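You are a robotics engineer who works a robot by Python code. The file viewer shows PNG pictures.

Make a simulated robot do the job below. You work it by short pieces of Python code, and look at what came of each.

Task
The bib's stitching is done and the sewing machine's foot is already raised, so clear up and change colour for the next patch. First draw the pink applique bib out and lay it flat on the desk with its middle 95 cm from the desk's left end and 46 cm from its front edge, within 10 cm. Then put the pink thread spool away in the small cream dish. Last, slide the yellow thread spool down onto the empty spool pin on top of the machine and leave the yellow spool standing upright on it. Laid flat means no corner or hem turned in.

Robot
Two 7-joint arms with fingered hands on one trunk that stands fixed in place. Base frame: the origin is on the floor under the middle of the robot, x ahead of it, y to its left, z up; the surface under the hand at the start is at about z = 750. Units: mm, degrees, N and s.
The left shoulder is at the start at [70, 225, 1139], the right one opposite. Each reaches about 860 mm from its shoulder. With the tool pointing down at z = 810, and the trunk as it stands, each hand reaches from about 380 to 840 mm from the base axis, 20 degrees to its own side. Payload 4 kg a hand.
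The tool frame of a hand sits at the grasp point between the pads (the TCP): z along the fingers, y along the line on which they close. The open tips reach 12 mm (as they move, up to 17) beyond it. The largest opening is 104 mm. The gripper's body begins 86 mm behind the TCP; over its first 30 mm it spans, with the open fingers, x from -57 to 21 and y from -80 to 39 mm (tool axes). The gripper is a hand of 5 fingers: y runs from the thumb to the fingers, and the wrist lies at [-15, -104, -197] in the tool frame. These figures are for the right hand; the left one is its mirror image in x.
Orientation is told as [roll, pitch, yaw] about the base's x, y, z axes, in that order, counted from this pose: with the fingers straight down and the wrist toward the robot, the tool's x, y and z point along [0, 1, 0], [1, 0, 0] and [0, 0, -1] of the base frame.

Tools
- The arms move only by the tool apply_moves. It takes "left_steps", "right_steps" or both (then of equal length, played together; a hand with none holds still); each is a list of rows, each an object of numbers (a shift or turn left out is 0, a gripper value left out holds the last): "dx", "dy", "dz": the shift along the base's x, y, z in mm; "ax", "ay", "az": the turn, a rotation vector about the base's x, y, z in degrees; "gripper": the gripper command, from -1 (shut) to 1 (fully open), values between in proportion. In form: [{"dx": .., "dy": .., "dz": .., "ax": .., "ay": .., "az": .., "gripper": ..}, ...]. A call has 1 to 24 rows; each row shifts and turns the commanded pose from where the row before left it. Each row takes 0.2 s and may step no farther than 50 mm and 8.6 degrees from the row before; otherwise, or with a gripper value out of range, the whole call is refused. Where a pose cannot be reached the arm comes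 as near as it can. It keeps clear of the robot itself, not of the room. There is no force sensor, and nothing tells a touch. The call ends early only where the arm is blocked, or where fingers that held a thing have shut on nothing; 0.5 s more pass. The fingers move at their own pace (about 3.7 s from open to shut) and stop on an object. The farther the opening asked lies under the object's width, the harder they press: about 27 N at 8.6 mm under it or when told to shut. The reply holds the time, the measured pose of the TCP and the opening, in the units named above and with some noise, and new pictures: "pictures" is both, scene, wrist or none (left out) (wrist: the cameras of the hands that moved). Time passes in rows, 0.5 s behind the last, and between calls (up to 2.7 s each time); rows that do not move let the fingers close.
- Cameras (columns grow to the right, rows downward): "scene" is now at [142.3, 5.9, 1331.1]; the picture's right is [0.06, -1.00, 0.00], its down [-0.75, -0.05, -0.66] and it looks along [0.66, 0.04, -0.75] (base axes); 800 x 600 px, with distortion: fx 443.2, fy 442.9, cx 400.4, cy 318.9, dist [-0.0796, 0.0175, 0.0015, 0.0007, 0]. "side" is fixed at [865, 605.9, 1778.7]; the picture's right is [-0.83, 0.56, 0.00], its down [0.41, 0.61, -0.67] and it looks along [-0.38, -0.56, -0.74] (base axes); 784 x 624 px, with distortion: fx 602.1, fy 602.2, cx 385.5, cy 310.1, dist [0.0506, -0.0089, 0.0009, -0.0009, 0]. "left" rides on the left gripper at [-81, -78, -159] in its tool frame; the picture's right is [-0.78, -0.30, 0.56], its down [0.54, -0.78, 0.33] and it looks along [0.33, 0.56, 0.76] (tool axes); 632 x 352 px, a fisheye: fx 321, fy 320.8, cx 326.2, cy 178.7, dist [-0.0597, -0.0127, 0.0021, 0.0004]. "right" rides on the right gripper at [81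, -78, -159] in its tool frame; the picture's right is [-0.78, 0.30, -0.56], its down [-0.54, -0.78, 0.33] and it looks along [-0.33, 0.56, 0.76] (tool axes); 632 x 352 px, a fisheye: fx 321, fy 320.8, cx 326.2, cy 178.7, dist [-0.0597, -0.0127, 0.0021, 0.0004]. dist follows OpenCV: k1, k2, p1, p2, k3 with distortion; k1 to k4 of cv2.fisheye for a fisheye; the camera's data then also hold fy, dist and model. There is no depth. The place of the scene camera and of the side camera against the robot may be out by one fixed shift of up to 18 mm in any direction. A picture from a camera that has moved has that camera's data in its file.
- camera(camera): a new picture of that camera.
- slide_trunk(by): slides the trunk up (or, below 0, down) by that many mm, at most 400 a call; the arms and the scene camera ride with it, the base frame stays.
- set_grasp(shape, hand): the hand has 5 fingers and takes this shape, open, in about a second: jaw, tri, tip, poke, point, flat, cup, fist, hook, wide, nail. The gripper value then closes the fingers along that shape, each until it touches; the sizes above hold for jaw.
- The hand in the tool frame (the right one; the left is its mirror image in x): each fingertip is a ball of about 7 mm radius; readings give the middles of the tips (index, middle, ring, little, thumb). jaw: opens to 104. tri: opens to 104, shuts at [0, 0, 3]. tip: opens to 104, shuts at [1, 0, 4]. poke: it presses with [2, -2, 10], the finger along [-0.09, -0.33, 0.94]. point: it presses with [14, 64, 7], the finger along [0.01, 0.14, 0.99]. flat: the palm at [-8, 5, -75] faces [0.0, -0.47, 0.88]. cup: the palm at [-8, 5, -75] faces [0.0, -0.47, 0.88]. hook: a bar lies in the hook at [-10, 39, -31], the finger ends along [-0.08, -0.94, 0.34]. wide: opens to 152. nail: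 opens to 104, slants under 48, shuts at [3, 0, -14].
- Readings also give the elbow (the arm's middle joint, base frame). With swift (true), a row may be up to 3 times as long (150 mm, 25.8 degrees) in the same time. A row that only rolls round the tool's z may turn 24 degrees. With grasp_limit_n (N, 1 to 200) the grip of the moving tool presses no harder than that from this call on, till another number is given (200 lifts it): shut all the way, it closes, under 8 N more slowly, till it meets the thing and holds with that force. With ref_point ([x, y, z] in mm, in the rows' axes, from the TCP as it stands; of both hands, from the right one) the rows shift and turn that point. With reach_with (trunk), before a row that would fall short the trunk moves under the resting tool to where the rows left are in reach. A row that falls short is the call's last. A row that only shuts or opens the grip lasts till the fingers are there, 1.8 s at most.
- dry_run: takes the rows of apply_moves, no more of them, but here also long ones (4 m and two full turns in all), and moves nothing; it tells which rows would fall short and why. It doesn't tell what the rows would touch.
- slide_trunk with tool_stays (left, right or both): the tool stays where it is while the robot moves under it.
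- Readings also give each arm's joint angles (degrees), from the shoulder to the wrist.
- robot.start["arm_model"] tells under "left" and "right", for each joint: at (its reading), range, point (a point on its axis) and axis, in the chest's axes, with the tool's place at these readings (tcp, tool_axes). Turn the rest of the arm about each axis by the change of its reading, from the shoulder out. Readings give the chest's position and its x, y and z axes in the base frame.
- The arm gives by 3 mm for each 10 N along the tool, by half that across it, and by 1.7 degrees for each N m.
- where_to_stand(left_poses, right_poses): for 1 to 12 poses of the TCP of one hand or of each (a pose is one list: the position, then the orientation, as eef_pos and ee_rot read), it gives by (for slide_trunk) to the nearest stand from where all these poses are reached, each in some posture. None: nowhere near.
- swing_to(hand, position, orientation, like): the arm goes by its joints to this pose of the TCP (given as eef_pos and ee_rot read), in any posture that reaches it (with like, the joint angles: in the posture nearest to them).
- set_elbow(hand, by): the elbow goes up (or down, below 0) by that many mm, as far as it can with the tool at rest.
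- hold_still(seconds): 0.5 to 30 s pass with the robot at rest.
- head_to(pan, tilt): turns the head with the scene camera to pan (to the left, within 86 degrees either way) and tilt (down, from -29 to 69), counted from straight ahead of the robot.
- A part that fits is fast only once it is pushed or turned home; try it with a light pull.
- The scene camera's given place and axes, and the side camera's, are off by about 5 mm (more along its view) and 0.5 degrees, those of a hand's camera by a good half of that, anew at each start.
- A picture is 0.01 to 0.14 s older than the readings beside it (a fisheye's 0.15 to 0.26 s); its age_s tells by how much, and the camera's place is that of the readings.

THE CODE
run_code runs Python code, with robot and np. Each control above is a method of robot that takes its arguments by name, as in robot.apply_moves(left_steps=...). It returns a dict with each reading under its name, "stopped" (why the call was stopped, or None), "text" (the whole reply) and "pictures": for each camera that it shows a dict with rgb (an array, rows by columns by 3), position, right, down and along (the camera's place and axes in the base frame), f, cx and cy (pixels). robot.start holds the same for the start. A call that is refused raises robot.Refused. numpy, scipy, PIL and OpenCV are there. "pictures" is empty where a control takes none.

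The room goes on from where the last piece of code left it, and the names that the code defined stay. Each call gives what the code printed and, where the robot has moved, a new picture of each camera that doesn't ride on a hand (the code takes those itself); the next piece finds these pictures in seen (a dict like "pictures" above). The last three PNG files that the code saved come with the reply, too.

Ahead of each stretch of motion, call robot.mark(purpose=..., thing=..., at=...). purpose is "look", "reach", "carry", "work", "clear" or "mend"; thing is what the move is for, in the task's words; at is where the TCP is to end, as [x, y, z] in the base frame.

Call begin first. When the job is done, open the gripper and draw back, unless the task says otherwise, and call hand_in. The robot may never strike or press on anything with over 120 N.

Request:
begin()

```text
The code runs in /workdir/runs/start0.
clock: 0.0
left_eef_pos: [553.8, 305.0, 1294.0]
left_ee_rot: [-0.1, 0.0, 0.1]
left_gripper_width: 103.5
left_shape: jaw
left_fingertips: [[-6.0, 58.1, 2.6], [11.4, 59.4, 4.8], [28.5, 59.6, 0.1], [42.5, 57.5, -19.5], [-0.3, -58.6, 2.1]]
left_joint angles: [108.2, 40.3, -47.0, 77.0, 67.3, -115.2, 26.1]
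left_elbow: [313.0, 426.1, 1232.9]
right_eef_pos: [599.2, -180.9, 1242.5]
right_ee_rot: [0.0, -0.1, 0.0]
right_gripper_width: 103.7
right_shape: jaw
right_fingertips: [[6.0, 57.9, 3.6], [-11.1, 59.0, 3.7], [-27.8, 59.1, -1.0], [-43.2, 57.2, -18.7], [-0.5, -59.2, 1.8]]
right_joint angles: [110.4, 31.7, -64.9, 78.0, -107.5, 102.4, -138.7]
right_elbow: [337.4, -379.1, 1246.0]
trunk travel left (down, up): [-634.0, 306.0]
chest position: [-1.4, -0.1, 1138.3]
chest axes: [[1.0, -0.0002, -0.0002], [0.0002, 1.0, 0.0], [0.0002, 0.0, 1.0]]
head pan, tilt: [3.6, 48.9]
at 0 s; pictures: scene, side
```

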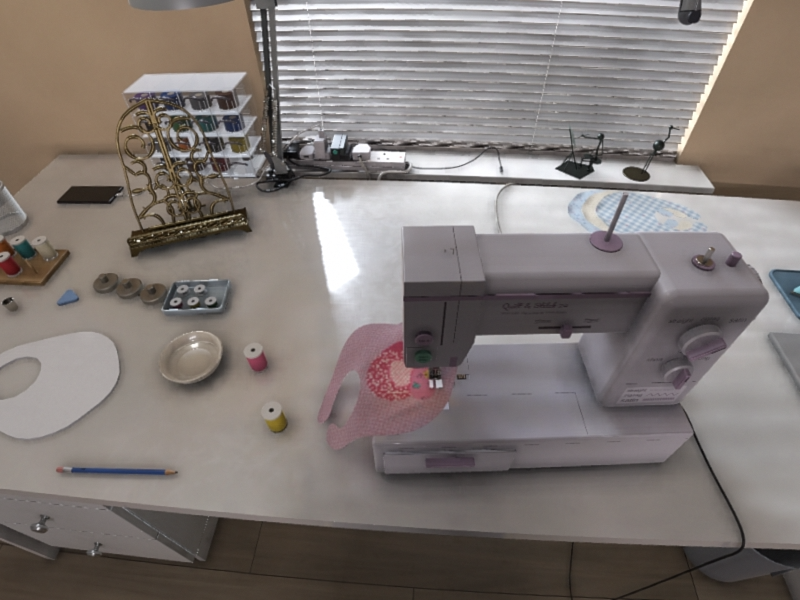

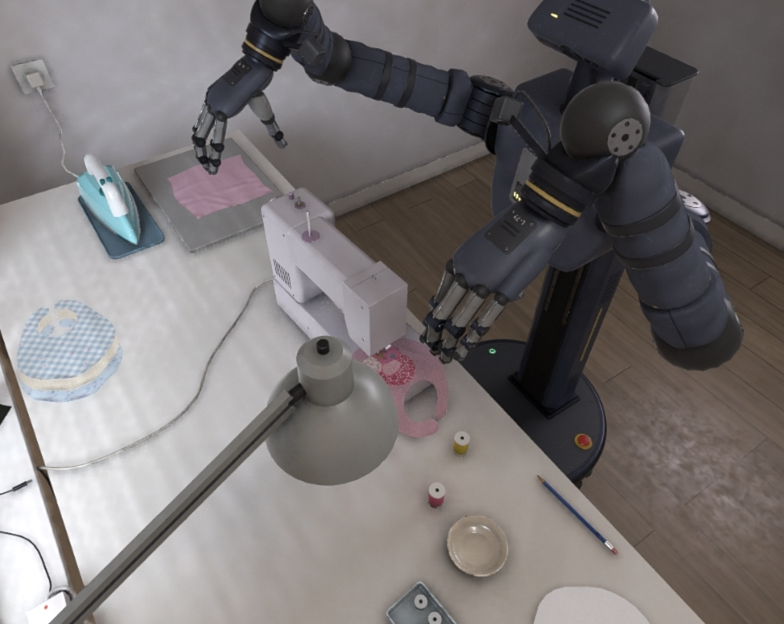

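```python
import cv2, json
from PIL import Image
s=robot.start
print(s.keys())
for k,p in s['pictures'].items():
    print(k,{a:(b if a!='rgb' else b.shape) for a,b in p.items()})
print(json.dumps(s['arm_model'],default=str)[:4000])
def save(p,name,crop=None,sc=1):
    im=Image.fromarray(np.asarray(p['rgb'] if isinstance(p,dict) else p).astype(np.uint8))
    if crop: im=im.crop(crop)
    if sc!=1: im=im.resize((int(im.width*sc),int(im.height*sc)),Image.BICUBIC)
    im.save(name)
L=robot.camera(camera='left'); R=robot.camera(camera='right')
print(L.keys())
save(L['pictures']['left'],'l.png',sc=2); save(R['pictures']['right'],'r.png',sc=2)
save(s['pictures']['scene'],'s.png',(280,280,520,480),4)
```

```text
dict_keys(['stopped', 'text', 'clock', 'left_eef_pos', 'left_ee_rot', 'left_gripper_width', 'left_shape', 'left_fingertips', 'left_joint angles', 'left_elbow', 'right_eef_pos', 'right_ee_rot', 'right_gripper_width', 'right_shape', 'right_fingertips', 'right_joint angles', 'right_elbow', 'trunk travel left (down, up)', 'chest position', 'chest axes', 'head pan, tilt', 'pictures', 'arm_model'])
scene {'position': array([ 142.3,    5.9, 1331.1]), 'right': array([ 0.0626, -0.998 ,  0.    ]), 'down': array([-0.7518, -0.0472, -0.6577]), 'along': array([ 0.6564,  0.0411, -0.7533]), 'f': 443.2, 'cx': 400.4, 'cy': 318.9, 'fy': 442.9, 'dist': array([-0.0796,  0.0175,  0.0015,  0.0007,  0.    ]), 'model': 'radial', 'age_s': 0.044, 'rgb': (600, 800, 3)}
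right {'position': array([ 522.3,  -99.8, 1402.8]), 'right': array([ 0.2973, -0.7756,  0.5568]), 'down': array([-0.7765, -0.5358, -0.3317]), 'along': array([ 0.5556, -0.3336, -0.7615]), 'f': 321.0, 'cx': 326.2, 'cy': 178.7, 'fy': 320.8, 'dist': array([-0.0597, -0.0127,  0.0021,  0.0004]), 'model': 'fisheye', 'age_s': 0.187, 'rgb': (352, 632, 3)}
left {'position': array([ 474.2,  224. , 1453.4]), 'right': array([-0.2968, -0.7763, -0.5561]), 'down': array([-0.7766,  0.5352, -0.3324]), 'along': array([ 0.5557,  0.3332, -0.7616]), 'f': 321.0, 'cx': 326.2, 'cy': 178.7, 'fy': 320.8, 'dist': array([-0.0597, -0.0127,  0.0021,  0.0004]), 'model': 'fisheye', 'age_s': 0.191, 'rgb': (352, 632, 3)}
side {'position': array([ 865. ,  605.9, 1778.7]), 'right': array([-0.828 ,  0.5607,  0.    ]), 'down': array([ 0.4147,  0.6124, -0.673 ]), 'along': array([-0.3774, -0.5573, -0.7396]), 'f': 602.1, 'cx': 385.5, 'cy': 310.1, 'fy': 602.2, 'dist': array([ 0.0506, -0.0089,  0.0009, -0.0009,  0.    ]), 'model': 'radial', 'age_s': 0.072, 'rgb': (624, 784, 3)}
{"left": {"at": [108.21, 40.31, -47.01, 77.0, 67.25, -115.17, 26.1], "range": [[-66.0, 170.0], [-23.0, 147.0], [-147.0, 147.0], [2.0, 144.0], [-164.0, 164.0], [-115.0, 115.0], [-172.0, 172.0]], "point": [[69.8, 154.9, 0.1], [69.8, 224.9, 0.1], [141.5, 289.0, 23.7], [313.5, 427.3, 94.7], [365.6, 402.9, 178.0], [448.4, 319.0, 352.7], [481.5, 319.0, 308.8]], "axis": [[0.0, -1.0, 0.0], [-0.3127, 0.0, 0.9498], [-0.7243, -0.6469, -0.2385], [0.6477, -0.52, -0.5568], [-0.3931, 0.398, -0.8289], [-0.3514, -0.8981, -0.2646], [-0.6019, 0.0003, 0.7986]], "slides": [false, false, false, false, false, false, false], "tcp": [552.9, 303.9, 155.5], "tool_axes": [[0.0001, 1.0, -0.0002], [1.0, -0.0001, 0.0001], [0.0001, -0.0002, -1.0]]}, "right": {"at": [110.42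, 31.66, -64.89, 77.96, -107.5, 102.37, -138.74], "range": [[-66.0, 170.0], [-23.0, 147.0], [-147.0, 147.0], [2.0, 144.0], [-164.0, 164.0], [-115.0, 115.0], [-172.0, 172.0]], "point": [[69.8, -155.1, 0.1], [69.8, -225.1, 0.1], [148.7, -277.0, 29.5], [338.9, -382.9, 109.4], [398.6, -332.4, 173.7], [495.0, -196.6, 302.9], [528.1, -196.6, 259.0]], "axis": [[0.0, -1.0, 0.0], [0.3491, 0.0, -0.9371], [0.7976, -0.5249, 0.2971], [-0.5248, -0.3612, 0.7708], [0.4571, 0.6443, 0.6131], [-0.527, 0.7516, -0.3968], [0.6019, 0.0005, -0.7986]], "slides": [false, false, false, false, false, false, false], "tcp": [599.5, -181.5, 105.7], "tool_axes": [[-0.0005, 1.0, 0.0002], [1.0, 0.0005, 0.0001], [0.0001, 0.0002, -1.0]]}}
dict_keys(['stopped', 'text', 'taken', 'pictures'])
at 0 s; pictures: l.png, r.png, s.png
```

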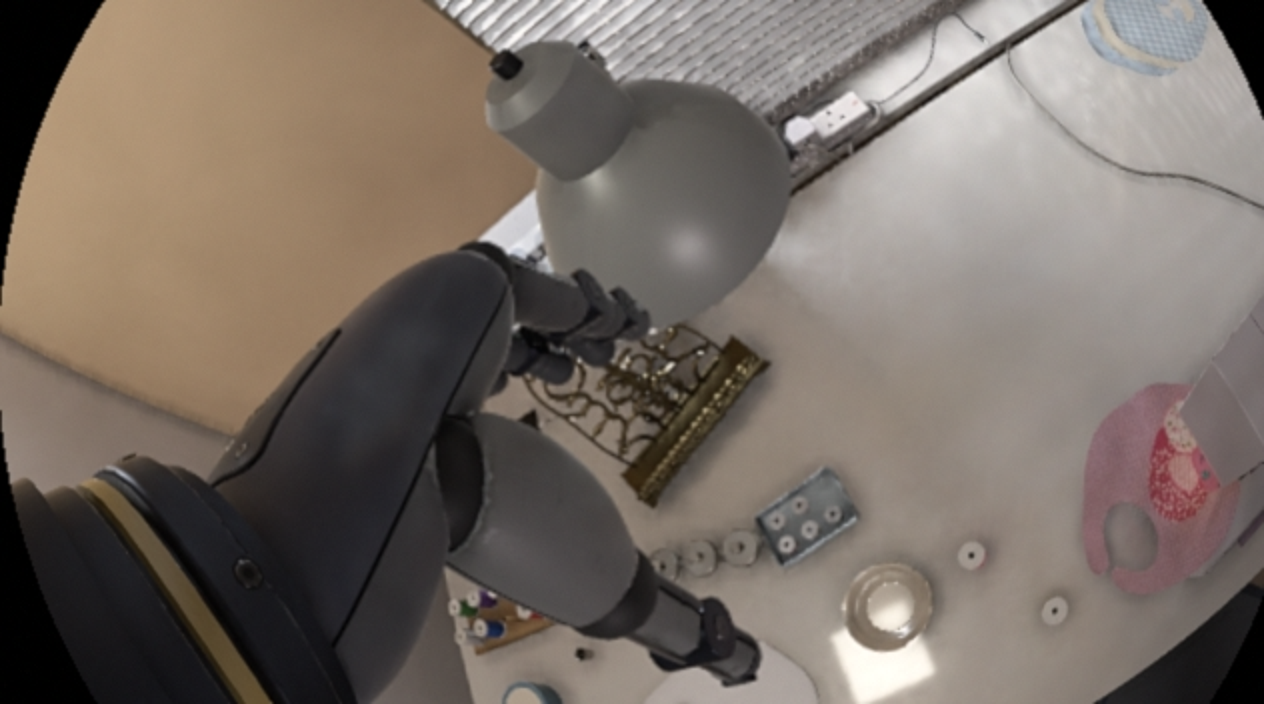

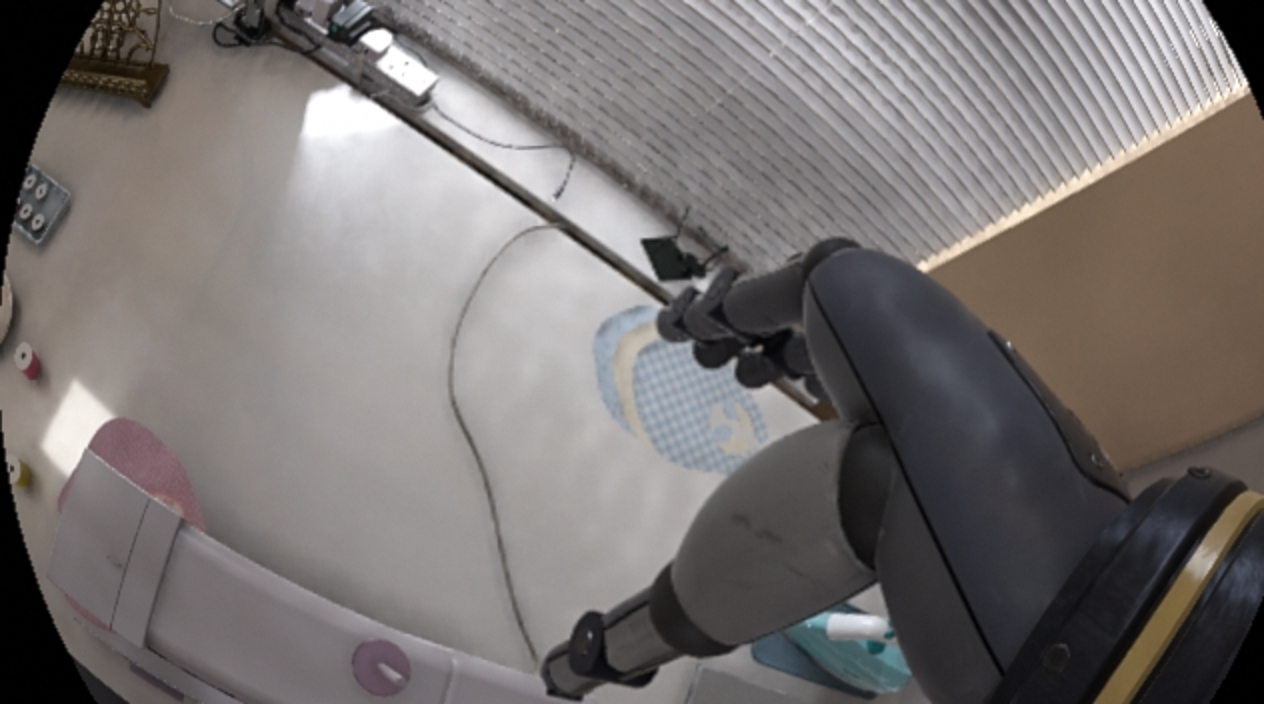

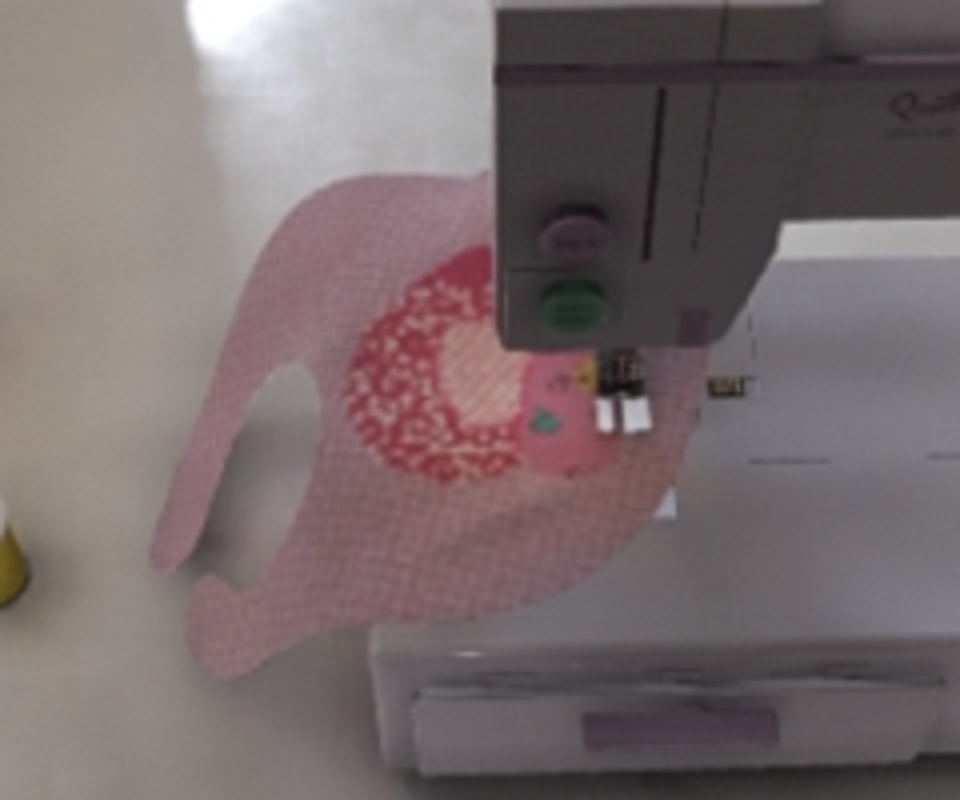

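```python
from scipy.spatial.transform import Rotation as Rot
def KD(p):
    return np.array([[p['f'],0,p['cx']],[0,p['fy'],p['cy']],[0,0,1.]]),np.array(p['dist'],float)
def CR(p): return np.array([p['right'],p['down'],p['along']],float).T
def ray(p,uv):
    K,D=KD(p); a=np.array(uv,float).reshape(1,1,2)
    if p['model']=='fisheye': n=cv2.fisheye.undistortPoints(a,K,D.reshape(4,1))[0,0]
    else: n=cv2.undistortPointsIter(a,K,D,None,None,(3,100,1e-9))[0,0]
    d=CR(p)@np.array([n[0],n[1],1]); return np.array(p['position'],float),d/np.linalg.norm(d)
def onz(p,uv,z=750):
    o,d=ray(p,uv); return o+d*(z-o[2])/d[2]
def proj(p,X):
    X=np.array(X,float).reshape(-1,3); K,D=KD(p)
    c=(X-p['position'])@CR(p)
    if p['model']=='fisheye':
        r=np.hypot(c[:,0],c[:,1]); th=np.arctan2(r,c[:,2]); td=th*(1+D[0]*th**2+D[1]*th**4+D[2]*th**6+D[3]*th**8)
        u=np.stack([K[0,0]*td*c[:,0]/r+K[0,2],K[1,1]*td*c[:,1]/r+K[1,2]],1)
    else: u=cv2.projectPoints(c,np.zeros(3),np.zeros(3),K,D)[0][:,0]
    return u if len(u)>1 else u[0]
def tri(*obs):
    A=np.zeros((3,3));b=np.zeros(3);rs=[]
    for p,uv in obs:
        o,d=ray(p,uv);M=np.eye(3)-np.outer(d,d);A+=M;b+=M@o;rs.append((o,M))
    X=np.linalg.solve(A,b); return X.round(1),[round(float(np.linalg.norm(M@(X-o))),1) for o,M in rs]
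np.set_printoptions(precision=2,suppress=True)
P0=s['pictures']; S0,D0,L0,R0=P0['scene'],P0['side'],P0['left'],P0['right']
def grid(p,name,crop,sc,step=10,pts=None):
    from PIL import ImageDraw
    im=Image.fromarray(np.asarray(p['rgb']).astype(np.uint8)).crop(crop)
    im=im.resize((int(im.width*sc),int(im.height*sc)),Image.BICUBIC); d=ImageDraw.Draw(im)
    for u in range(-(-crop[0]//step)*step,crop[2],step):
        x=(u-crop[0]+.5)*sc; d.line([x,0,x,8],fill='yellow'); d.text((x+2,8),str(u),fill='yellow')
    for v in range(-(-crop[1]//step)*step,crop[3],step):
        y=(v-crop[1]+.5)*sc; d.line([0,y,8,y],fill='yellow'); d.text((10,y-5),str(v),fill='yellow')
    for u in range(-(-crop[0]//step)*step,crop[2],step):
        for v in range(-(-crop[1]//step)*step,crop[3],step):
            x=(u-crop[0]+.5)*sc;y=(v-crop[1]+.5)*sc; d.rectangle([x-.5,y-.5,x+.5,y+.5],fill='cyan')
    if pts is not None:
        for u,v in np.array(proj(p,pts)).reshape(-1,2):
            x=(u-crop[0]+.5)*sc;y=(v-crop[1]+.5)*sc; d.ellipse([x-2,y-2,x+2,y+2],fill='lime')
    im.save(name)
def ortho(p,name,z,xr,yr,res=1.0):
    xs=np.arange(xr[1],xr[0],-res); ys=np.arange(yr[1],yr[0],-res)
    X,Y=np.meshgrid(xs,ys,indexing='ij'); u=proj(p,np.stack([X.ravel(),Y.ravel(),np.full(X.size,z)],1)).astype(np.float32)
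    im=cv2.remap(np.asarray(p['rgb']).astype(np.uint8),u[:,0].reshape(X.shape),u[:,1].reshape(X.shape),cv2.INTER_CUBIC)
    im=np.ascontiguousarray(im)
    st=100 if res>=1 else 50
    for x in range(int(-(-xr[0]//st)*st),xr[1],st):
        r=int((xr[1]-x)/res); cv2.line(im,(0,r),(im.shape[1],r),(0,255,255),1); cv2.putText(im,str(x),(2,r-2),0,.4,(255,255,0))
    for y in range(int(-(-yr[0]//st)*st),yr[1],st):
        c=int((yr[1]-y)/res); cv2.line(im,(c,0),(c,im.shape[0]),(0,255,255),1); cv2.putText(im,str(y),(c+2,12),0,.4,(255,255,0))
    Image.fromarray(im).save(name)
ortho(S0,'o.png',750,(250,1350),(-800,1200),1.6)
grid(S0,'a.png',(140,310,320,450),6)
grid(D0,'b.png',(340,310,520,590),4)
```

```text
at 0 s; pictures: o.png, a.png, b.png
```

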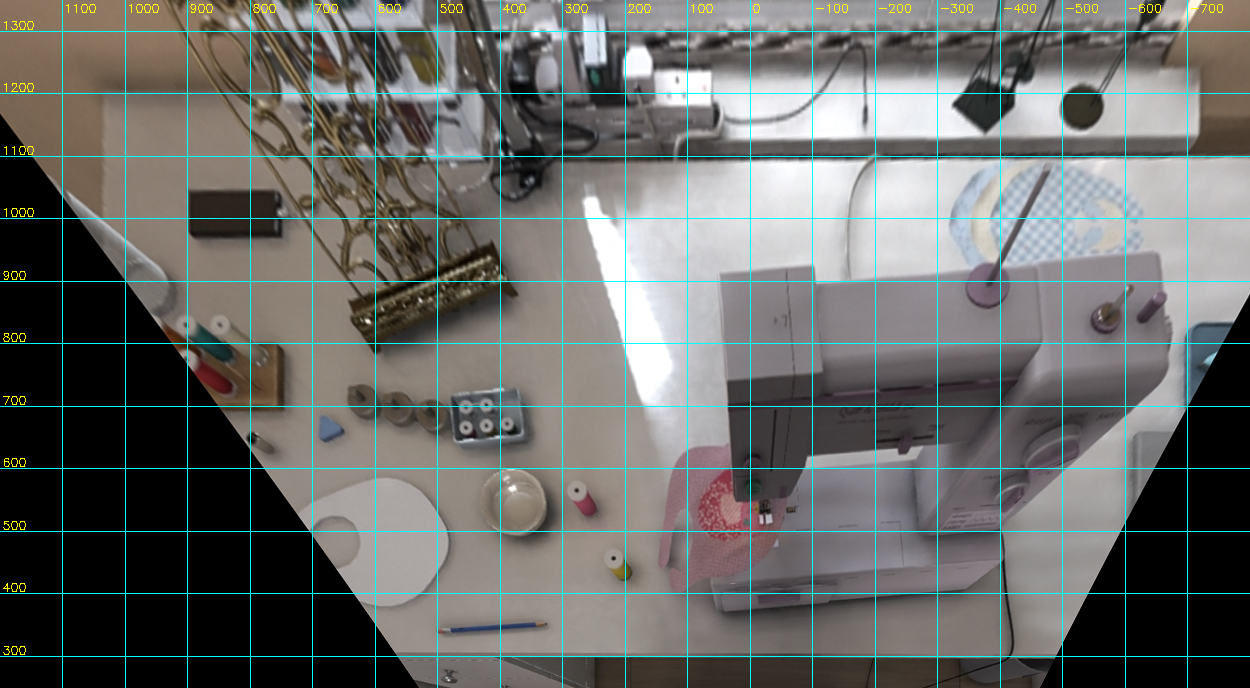

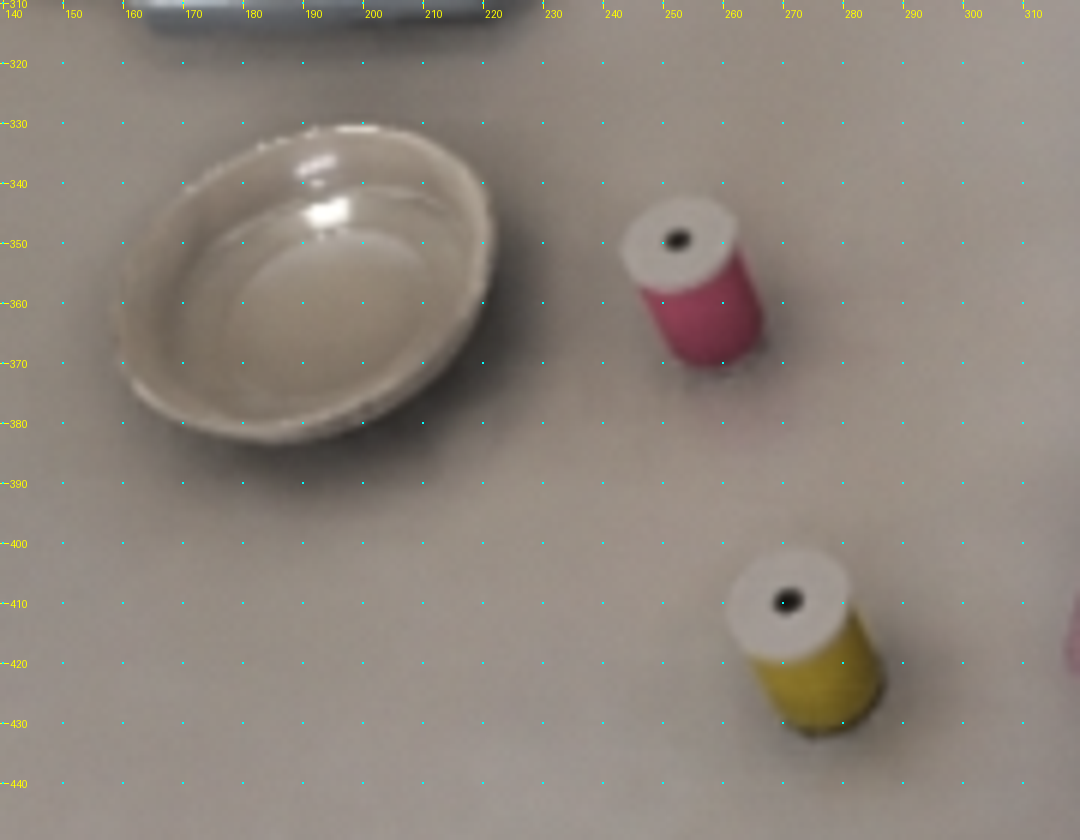

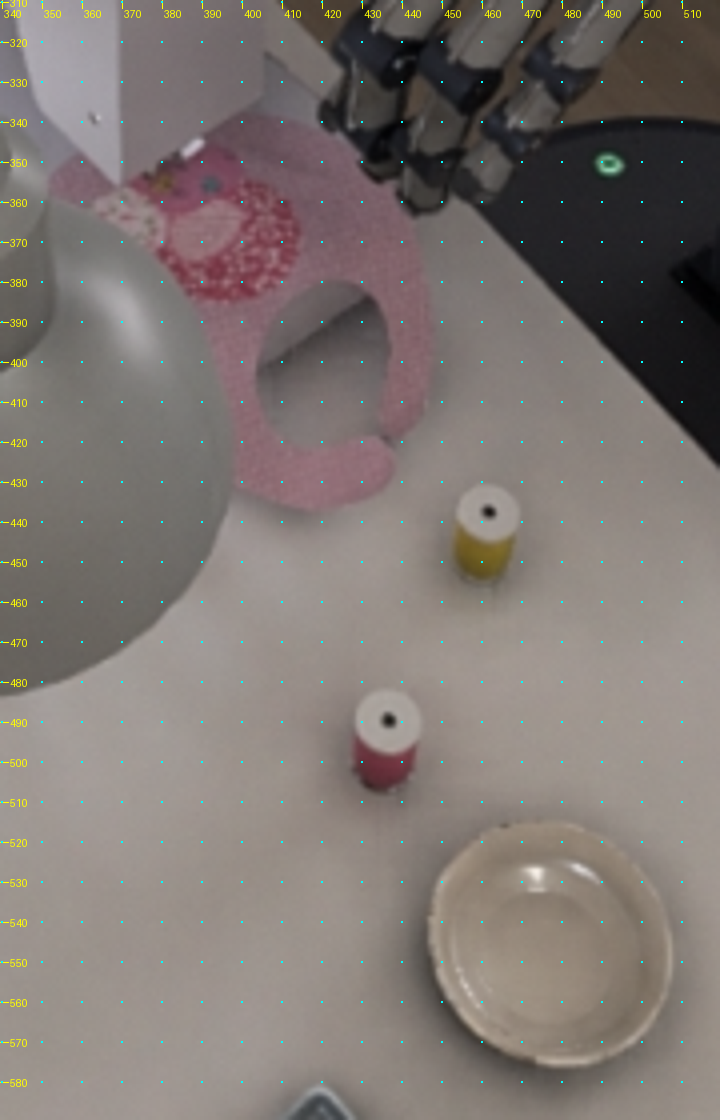

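```python
def avg(cam,n=6):
    ps=[robot.camera(camera=cam)['pictures'][cam] for i in range(n)]
    q=dict(ps[-1]); q['rgb']=np.mean([p['rgb'] for p in ps],0)
    for k in ('position','right','down','along'): q[k]=np.mean([p[k] for p in ps],0)
    return q
S0,D0,L0,R0=avg('scene'),avg('side'),avg('left'),avg('right')
for p in (S0,D0,L0,R0): print(p['position'],p['along'])
grid(L0,'a.png',(400,170,632,340),5)
grid(S0,'b.png',(570,180,770,290),6)
grid(D0,'c.png',(250,175,420,375),5)
```

```text
[ 142.3    5.9 1331.1] [ 0.66  0.04 -0.75]
[ 865.   605.9 1778.7] [-0.38 -0.56 -0.74]
[ 474.2  224.  1453.4] [ 0.56  0.33 -0.76]
[ 522.3  -99.8 1402.8] [ 0.56 -0.33 -0.76]
at 0 s; pictures: a.png, b.png, c.png
```

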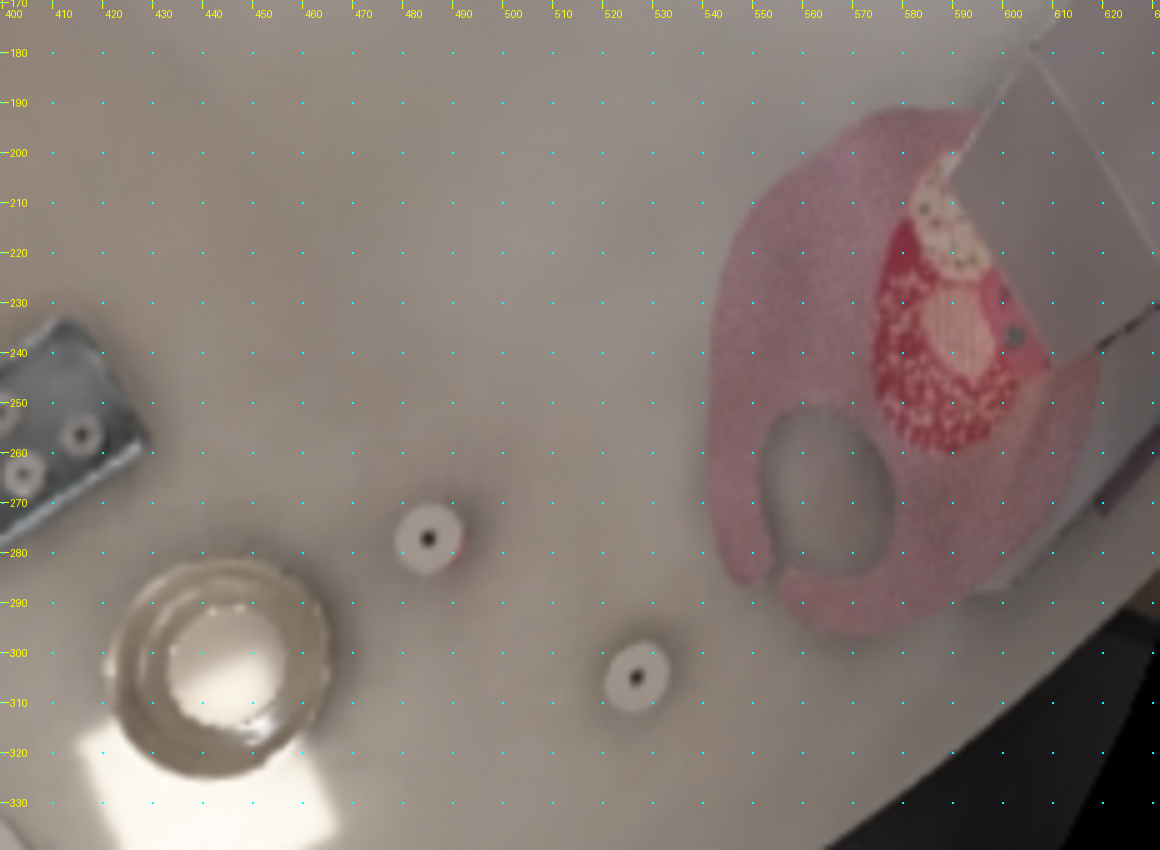

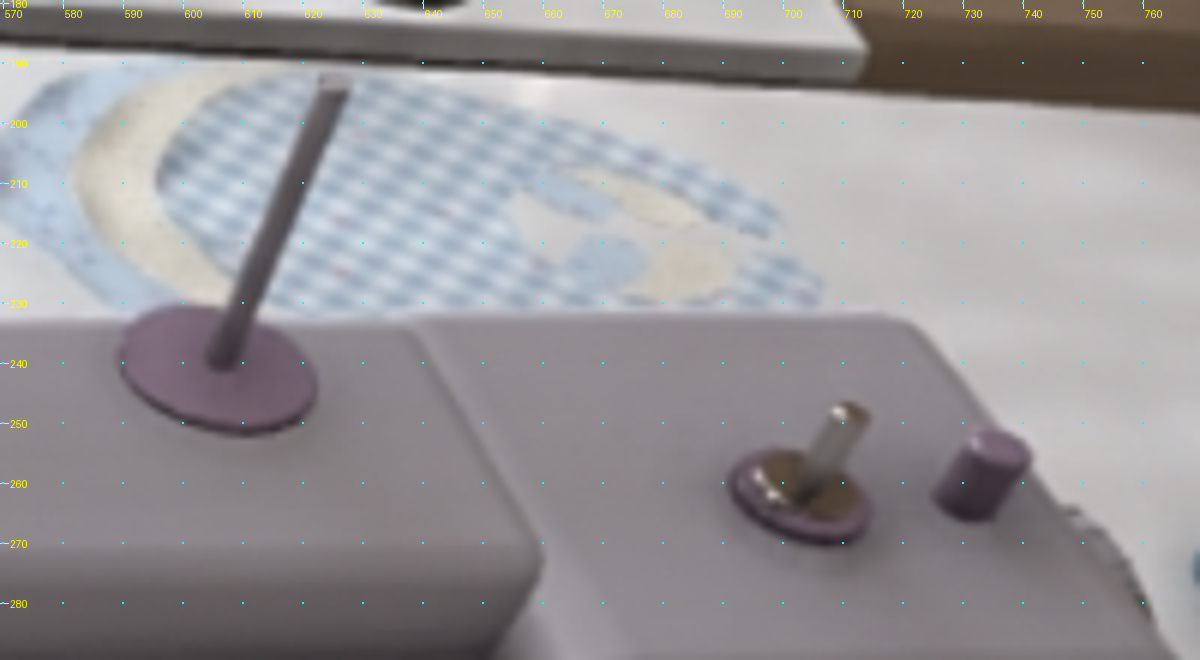

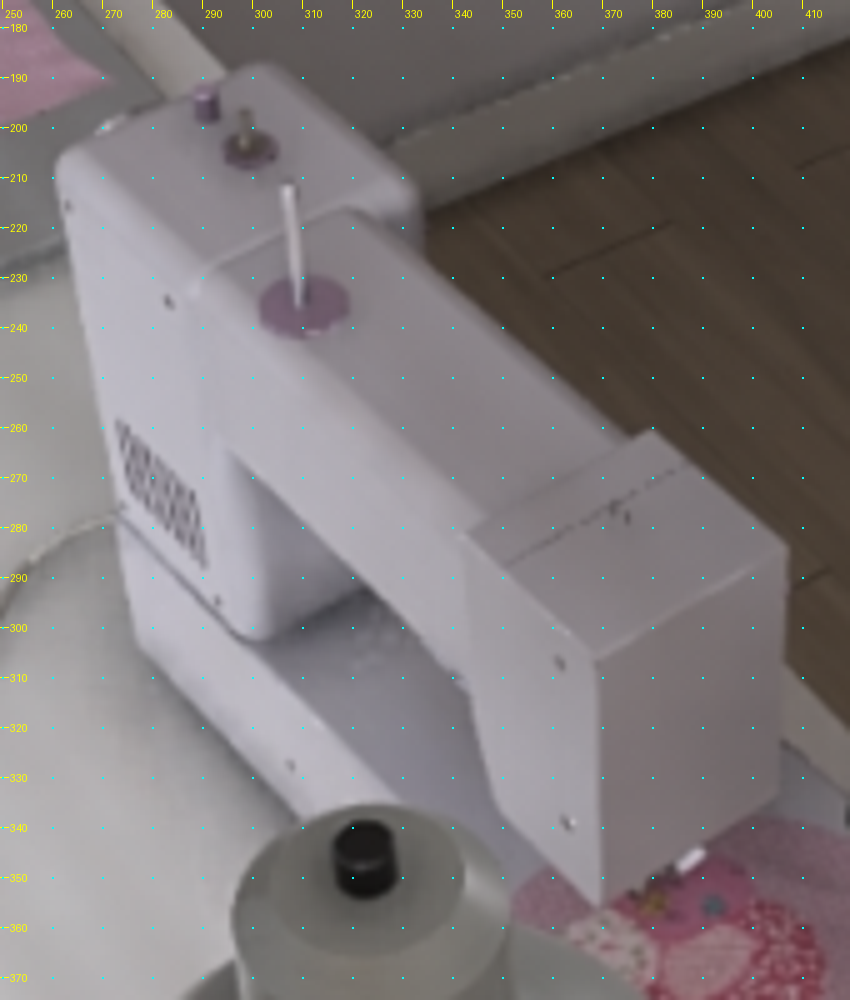

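```python
grid(R0,'a.png',(0,160,230,352),5)
grid(S0,'b.png',(305,305,475,485),6)
print('pink',tri((S0,(252.5,349.4)),(D0,(436.7,489.6)),(L0,(485.2,277.2))),tri((S0,(252.5,349.4)),(D0,(436.7,489.6))))
print('yel',tri((S0,(270.9,409.6)),(D0,(461.8,437.4)),(L0,(526.8,305))),tri((S0,(270.9,409.6)),(D0,(461.8,437.4))))
print('green dot',tri((S0,(415.7,385)),(D0,(392.3,355.6)),(L0,(602.2,236.6))))
print('pin base',tri((S0,(606.3,240)),(D0,(310,235.3)),(R0,(190.3,333.2))),tri((S0,(606.3,240)),(D0,(310,235.3))))
print('pin top',tri((S0,(625.3,193)),(D0,(307.4,211.5)),(R0,(199,340))),tri((S0,(625.3,193)),(D0,(307.4,211.5))))
print('lamp knob',tri((D0,(322,342)),(L0,(250,30))))
print('head corners',tri((S0,(403.5,226)),(D0,(369,306)),(L0,(605,180))),tri((S0,(404,282)),(D0,(407,284))),tri((S0,(405,367)),(D0,(405.5,334)),(L0,(609.5,243))),tri((D0,(369,356)),(L0,(589,206))))
```

```text
pink (array([530.3, 261.8, 798.1]), [6.1, 4.4, 4.6]) (array([528.6, 259.2, 797.7]), [4.6, 4.6])
yel (array([430.5, 207.4, 797.9]), [6.0, 4.5, 4.9]) (array([428.6, 204.7, 798.2]), [4.5, 4.5])
green dot (array([450.8,  11.1, 848.1]), [5.6, 4.1, 5.4])
pin base (array([ 505.5, -174.8, 1051.5]), [5.5, 1.4, 5.3]) (array([ 503.7, -178.2, 1050.8]), [2.5, 2.5])
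pin top (array([ 505.3, -173.8, 1106.9]), [5.6, 1.2, 5.4]) (array([ 503.3, -177.3, 1106.4]), [2.4, 2.4])
lamp knob (array([ 716.9,  284.5, 1351.2]), [0.6, 0.6])
head corners (array([ 514.4,   32.3, 1048.7]), [6.4, 4.4, 6.0]) (array([ 429.5,   23.5, 1049.6]), [3.4, 3.4]) (array([432.4,  24.9, 913.7]), [6.2, 5.5, 6.6]) (array([515.5,  37.2, 923.4]), [0.2, 0.2])
at 0 s; pictures: a.png, b.png
```

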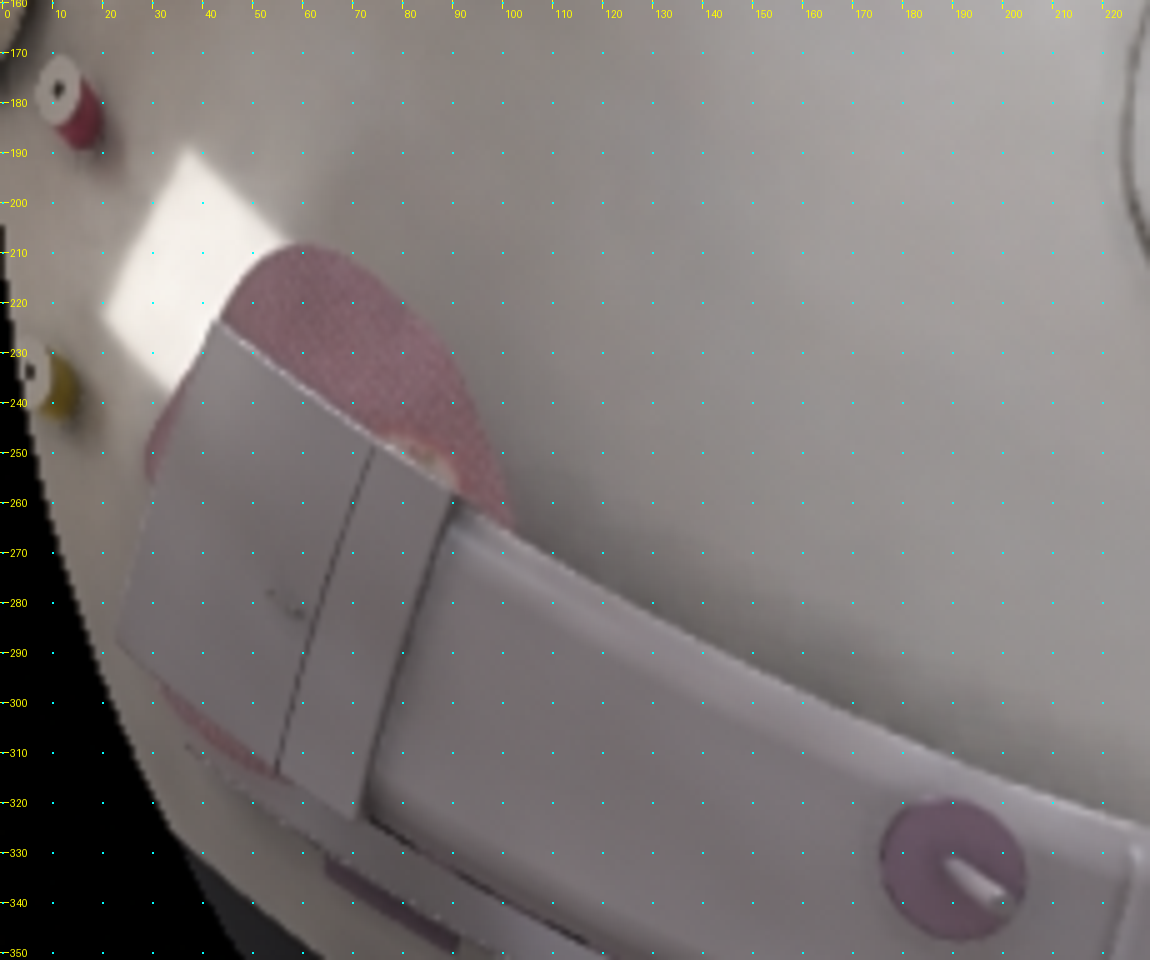

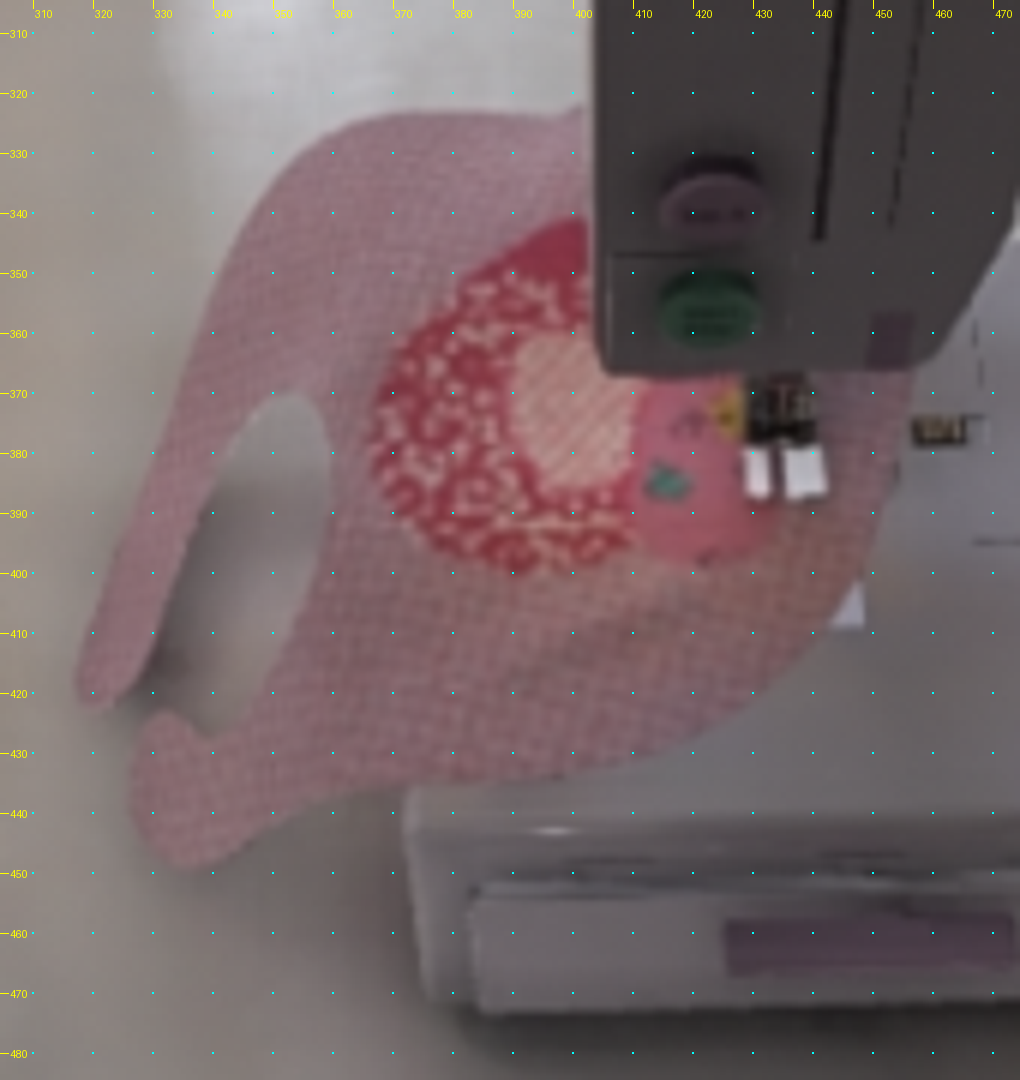

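```python
R0T=np.array([[0,1,0],[1,0,0],[0,0,-1.]]).T
def rotm(rpy): return Rot.from_euler('xyz',rpy,degrees=True).as_matrix()@R0T
def rpy(Rm): return Rot.from_matrix(Rm@R0T.T).as_euler('xyz',degrees=True)
def pose(r,h): return np.array(r[h+'_eef_pos'],float),rotm(r[h+'_ee_rot'])
def tips(r,h):
    p,Rm=pose(r,h); return p+np.array(r[h+'_fingertips'])@Rm.T
grid(D0,'a.png',(180,90,300,190),8,pts=tips(s,'right'))
grid(L0,'b.png',(230,110,430,352),4,pts=tips(s,'left'))
grid(D0,'c.png',(400,270,530,380),8,pts=tips(s,'left'))
```

```text
at 0 s; pictures: a.png, b.png, c.png
```

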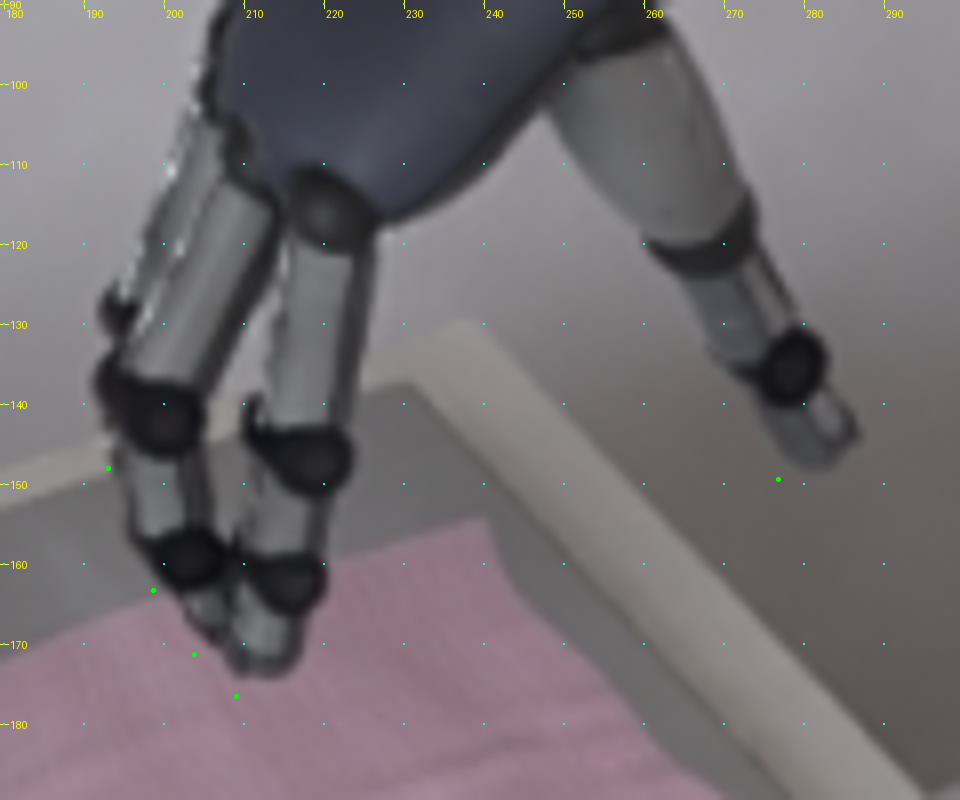

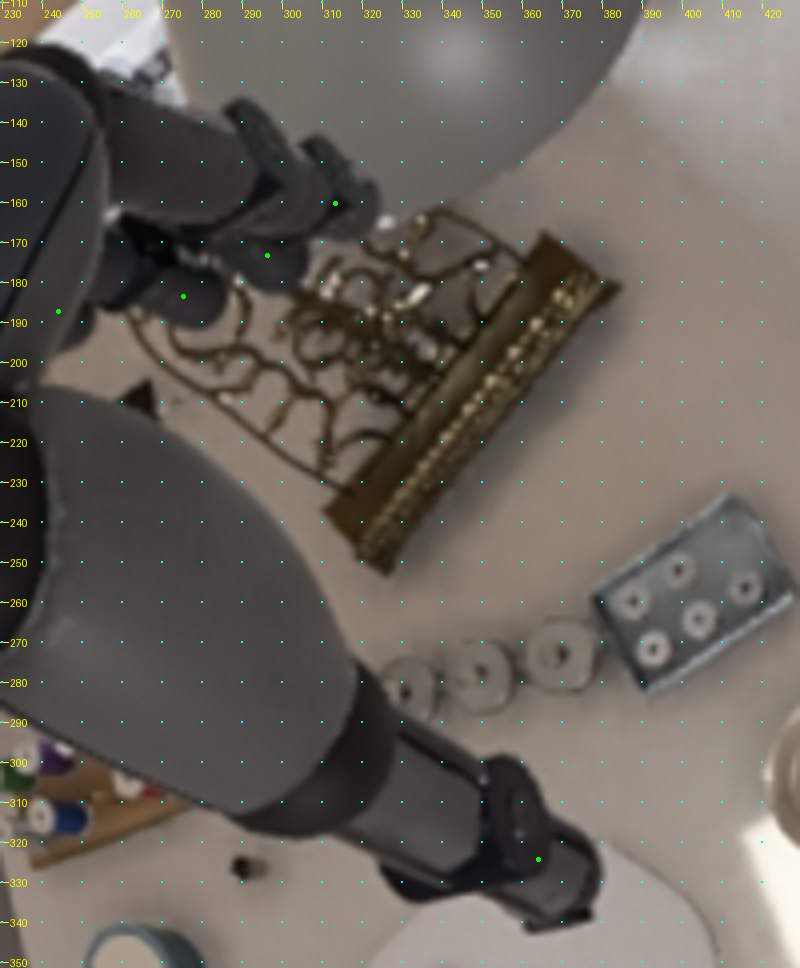

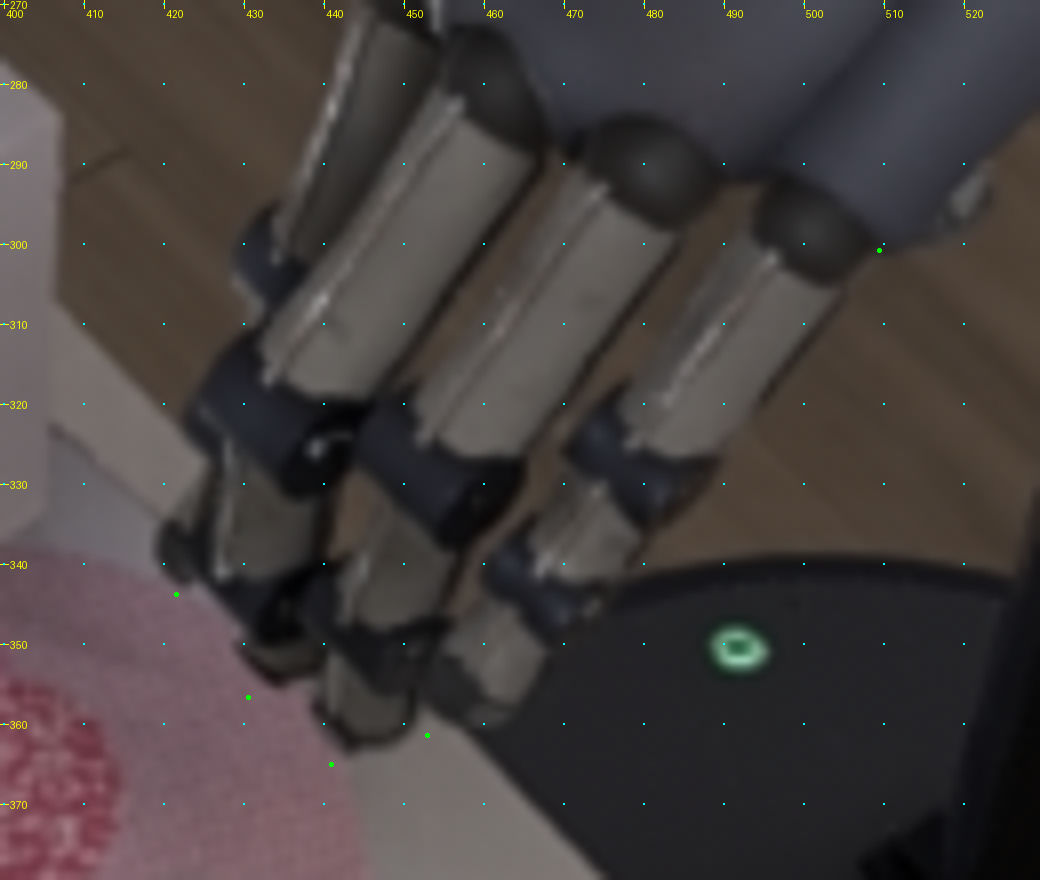

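```python
grid(S0,'a.png',(0,230,250,330),5)
grid(D0,'b.png',(380,460,630,624),5)
grid(S0,'c.png',(290,125,560,225),5)
```

```text
at 0 s; pictures: a.png, b.png, c.png
```

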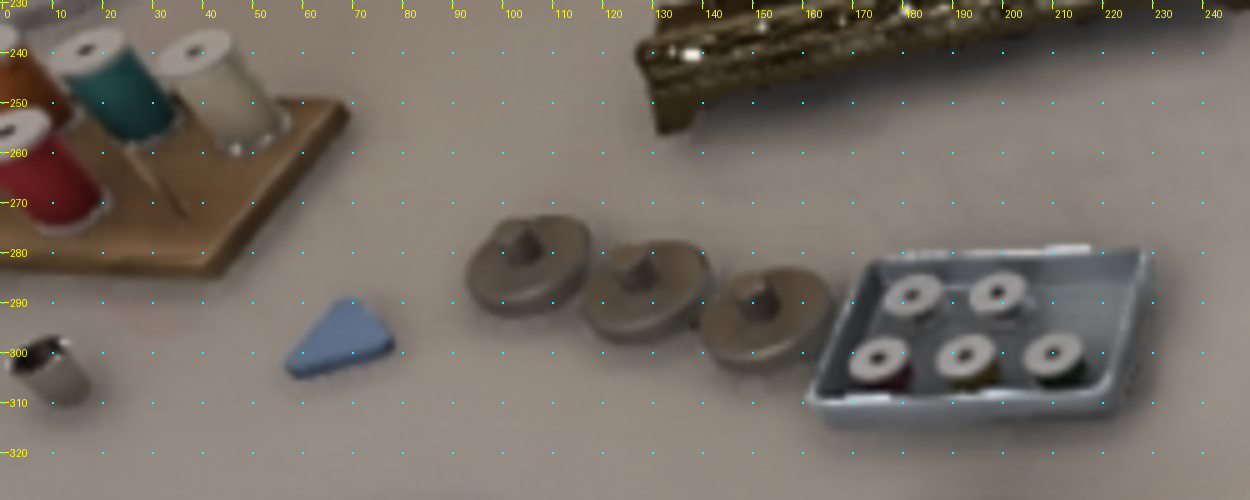

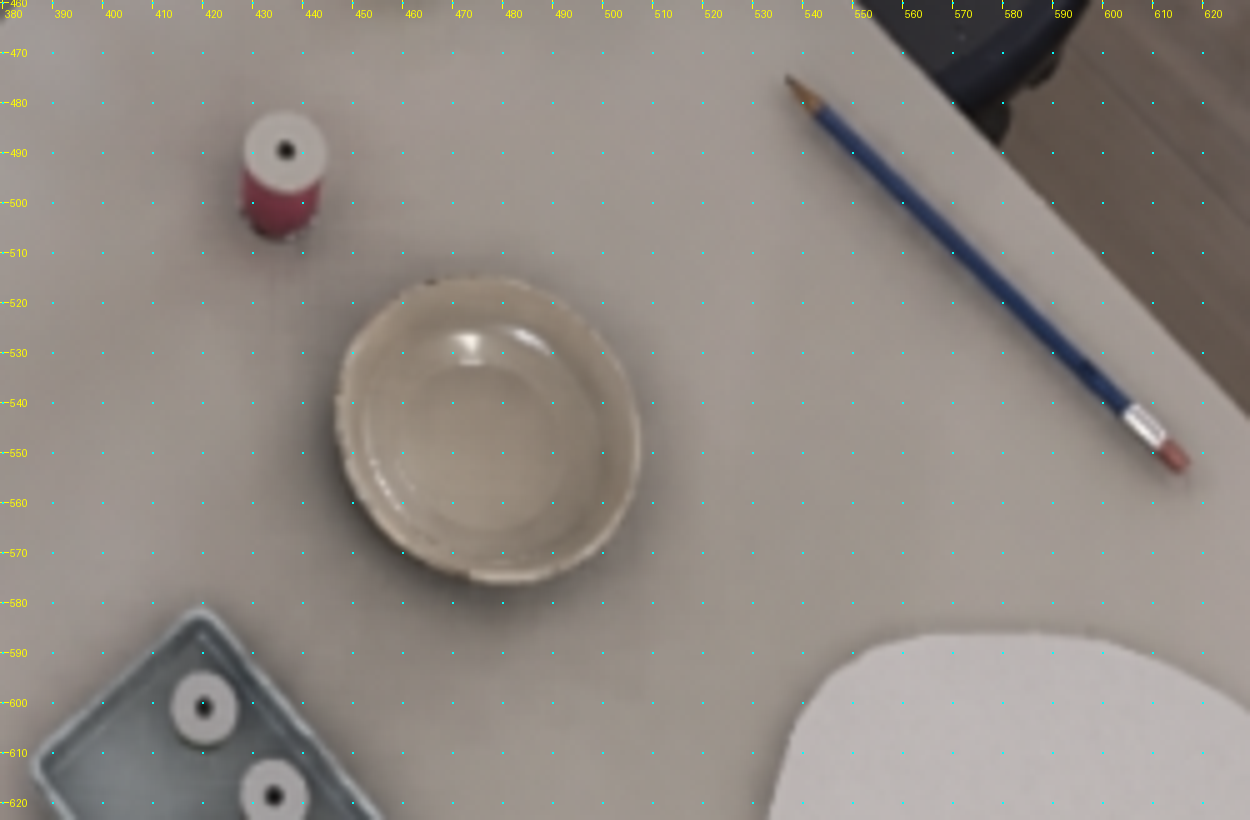

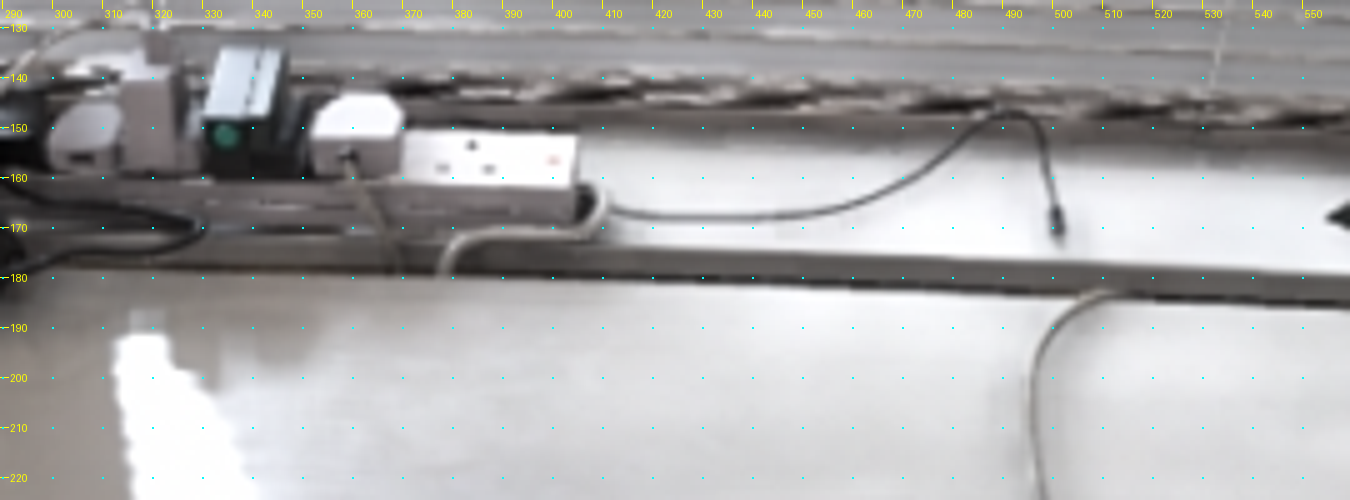

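```python
grid(L0,'a.png',(380,0,632,120),5)
grid(R0,'b.png',(0,0,310,140),4)
grid(S0,'c.png',(40,440,240,530),5)
```

```text
at 0 s; pictures: a.png, b.png, c.png
```

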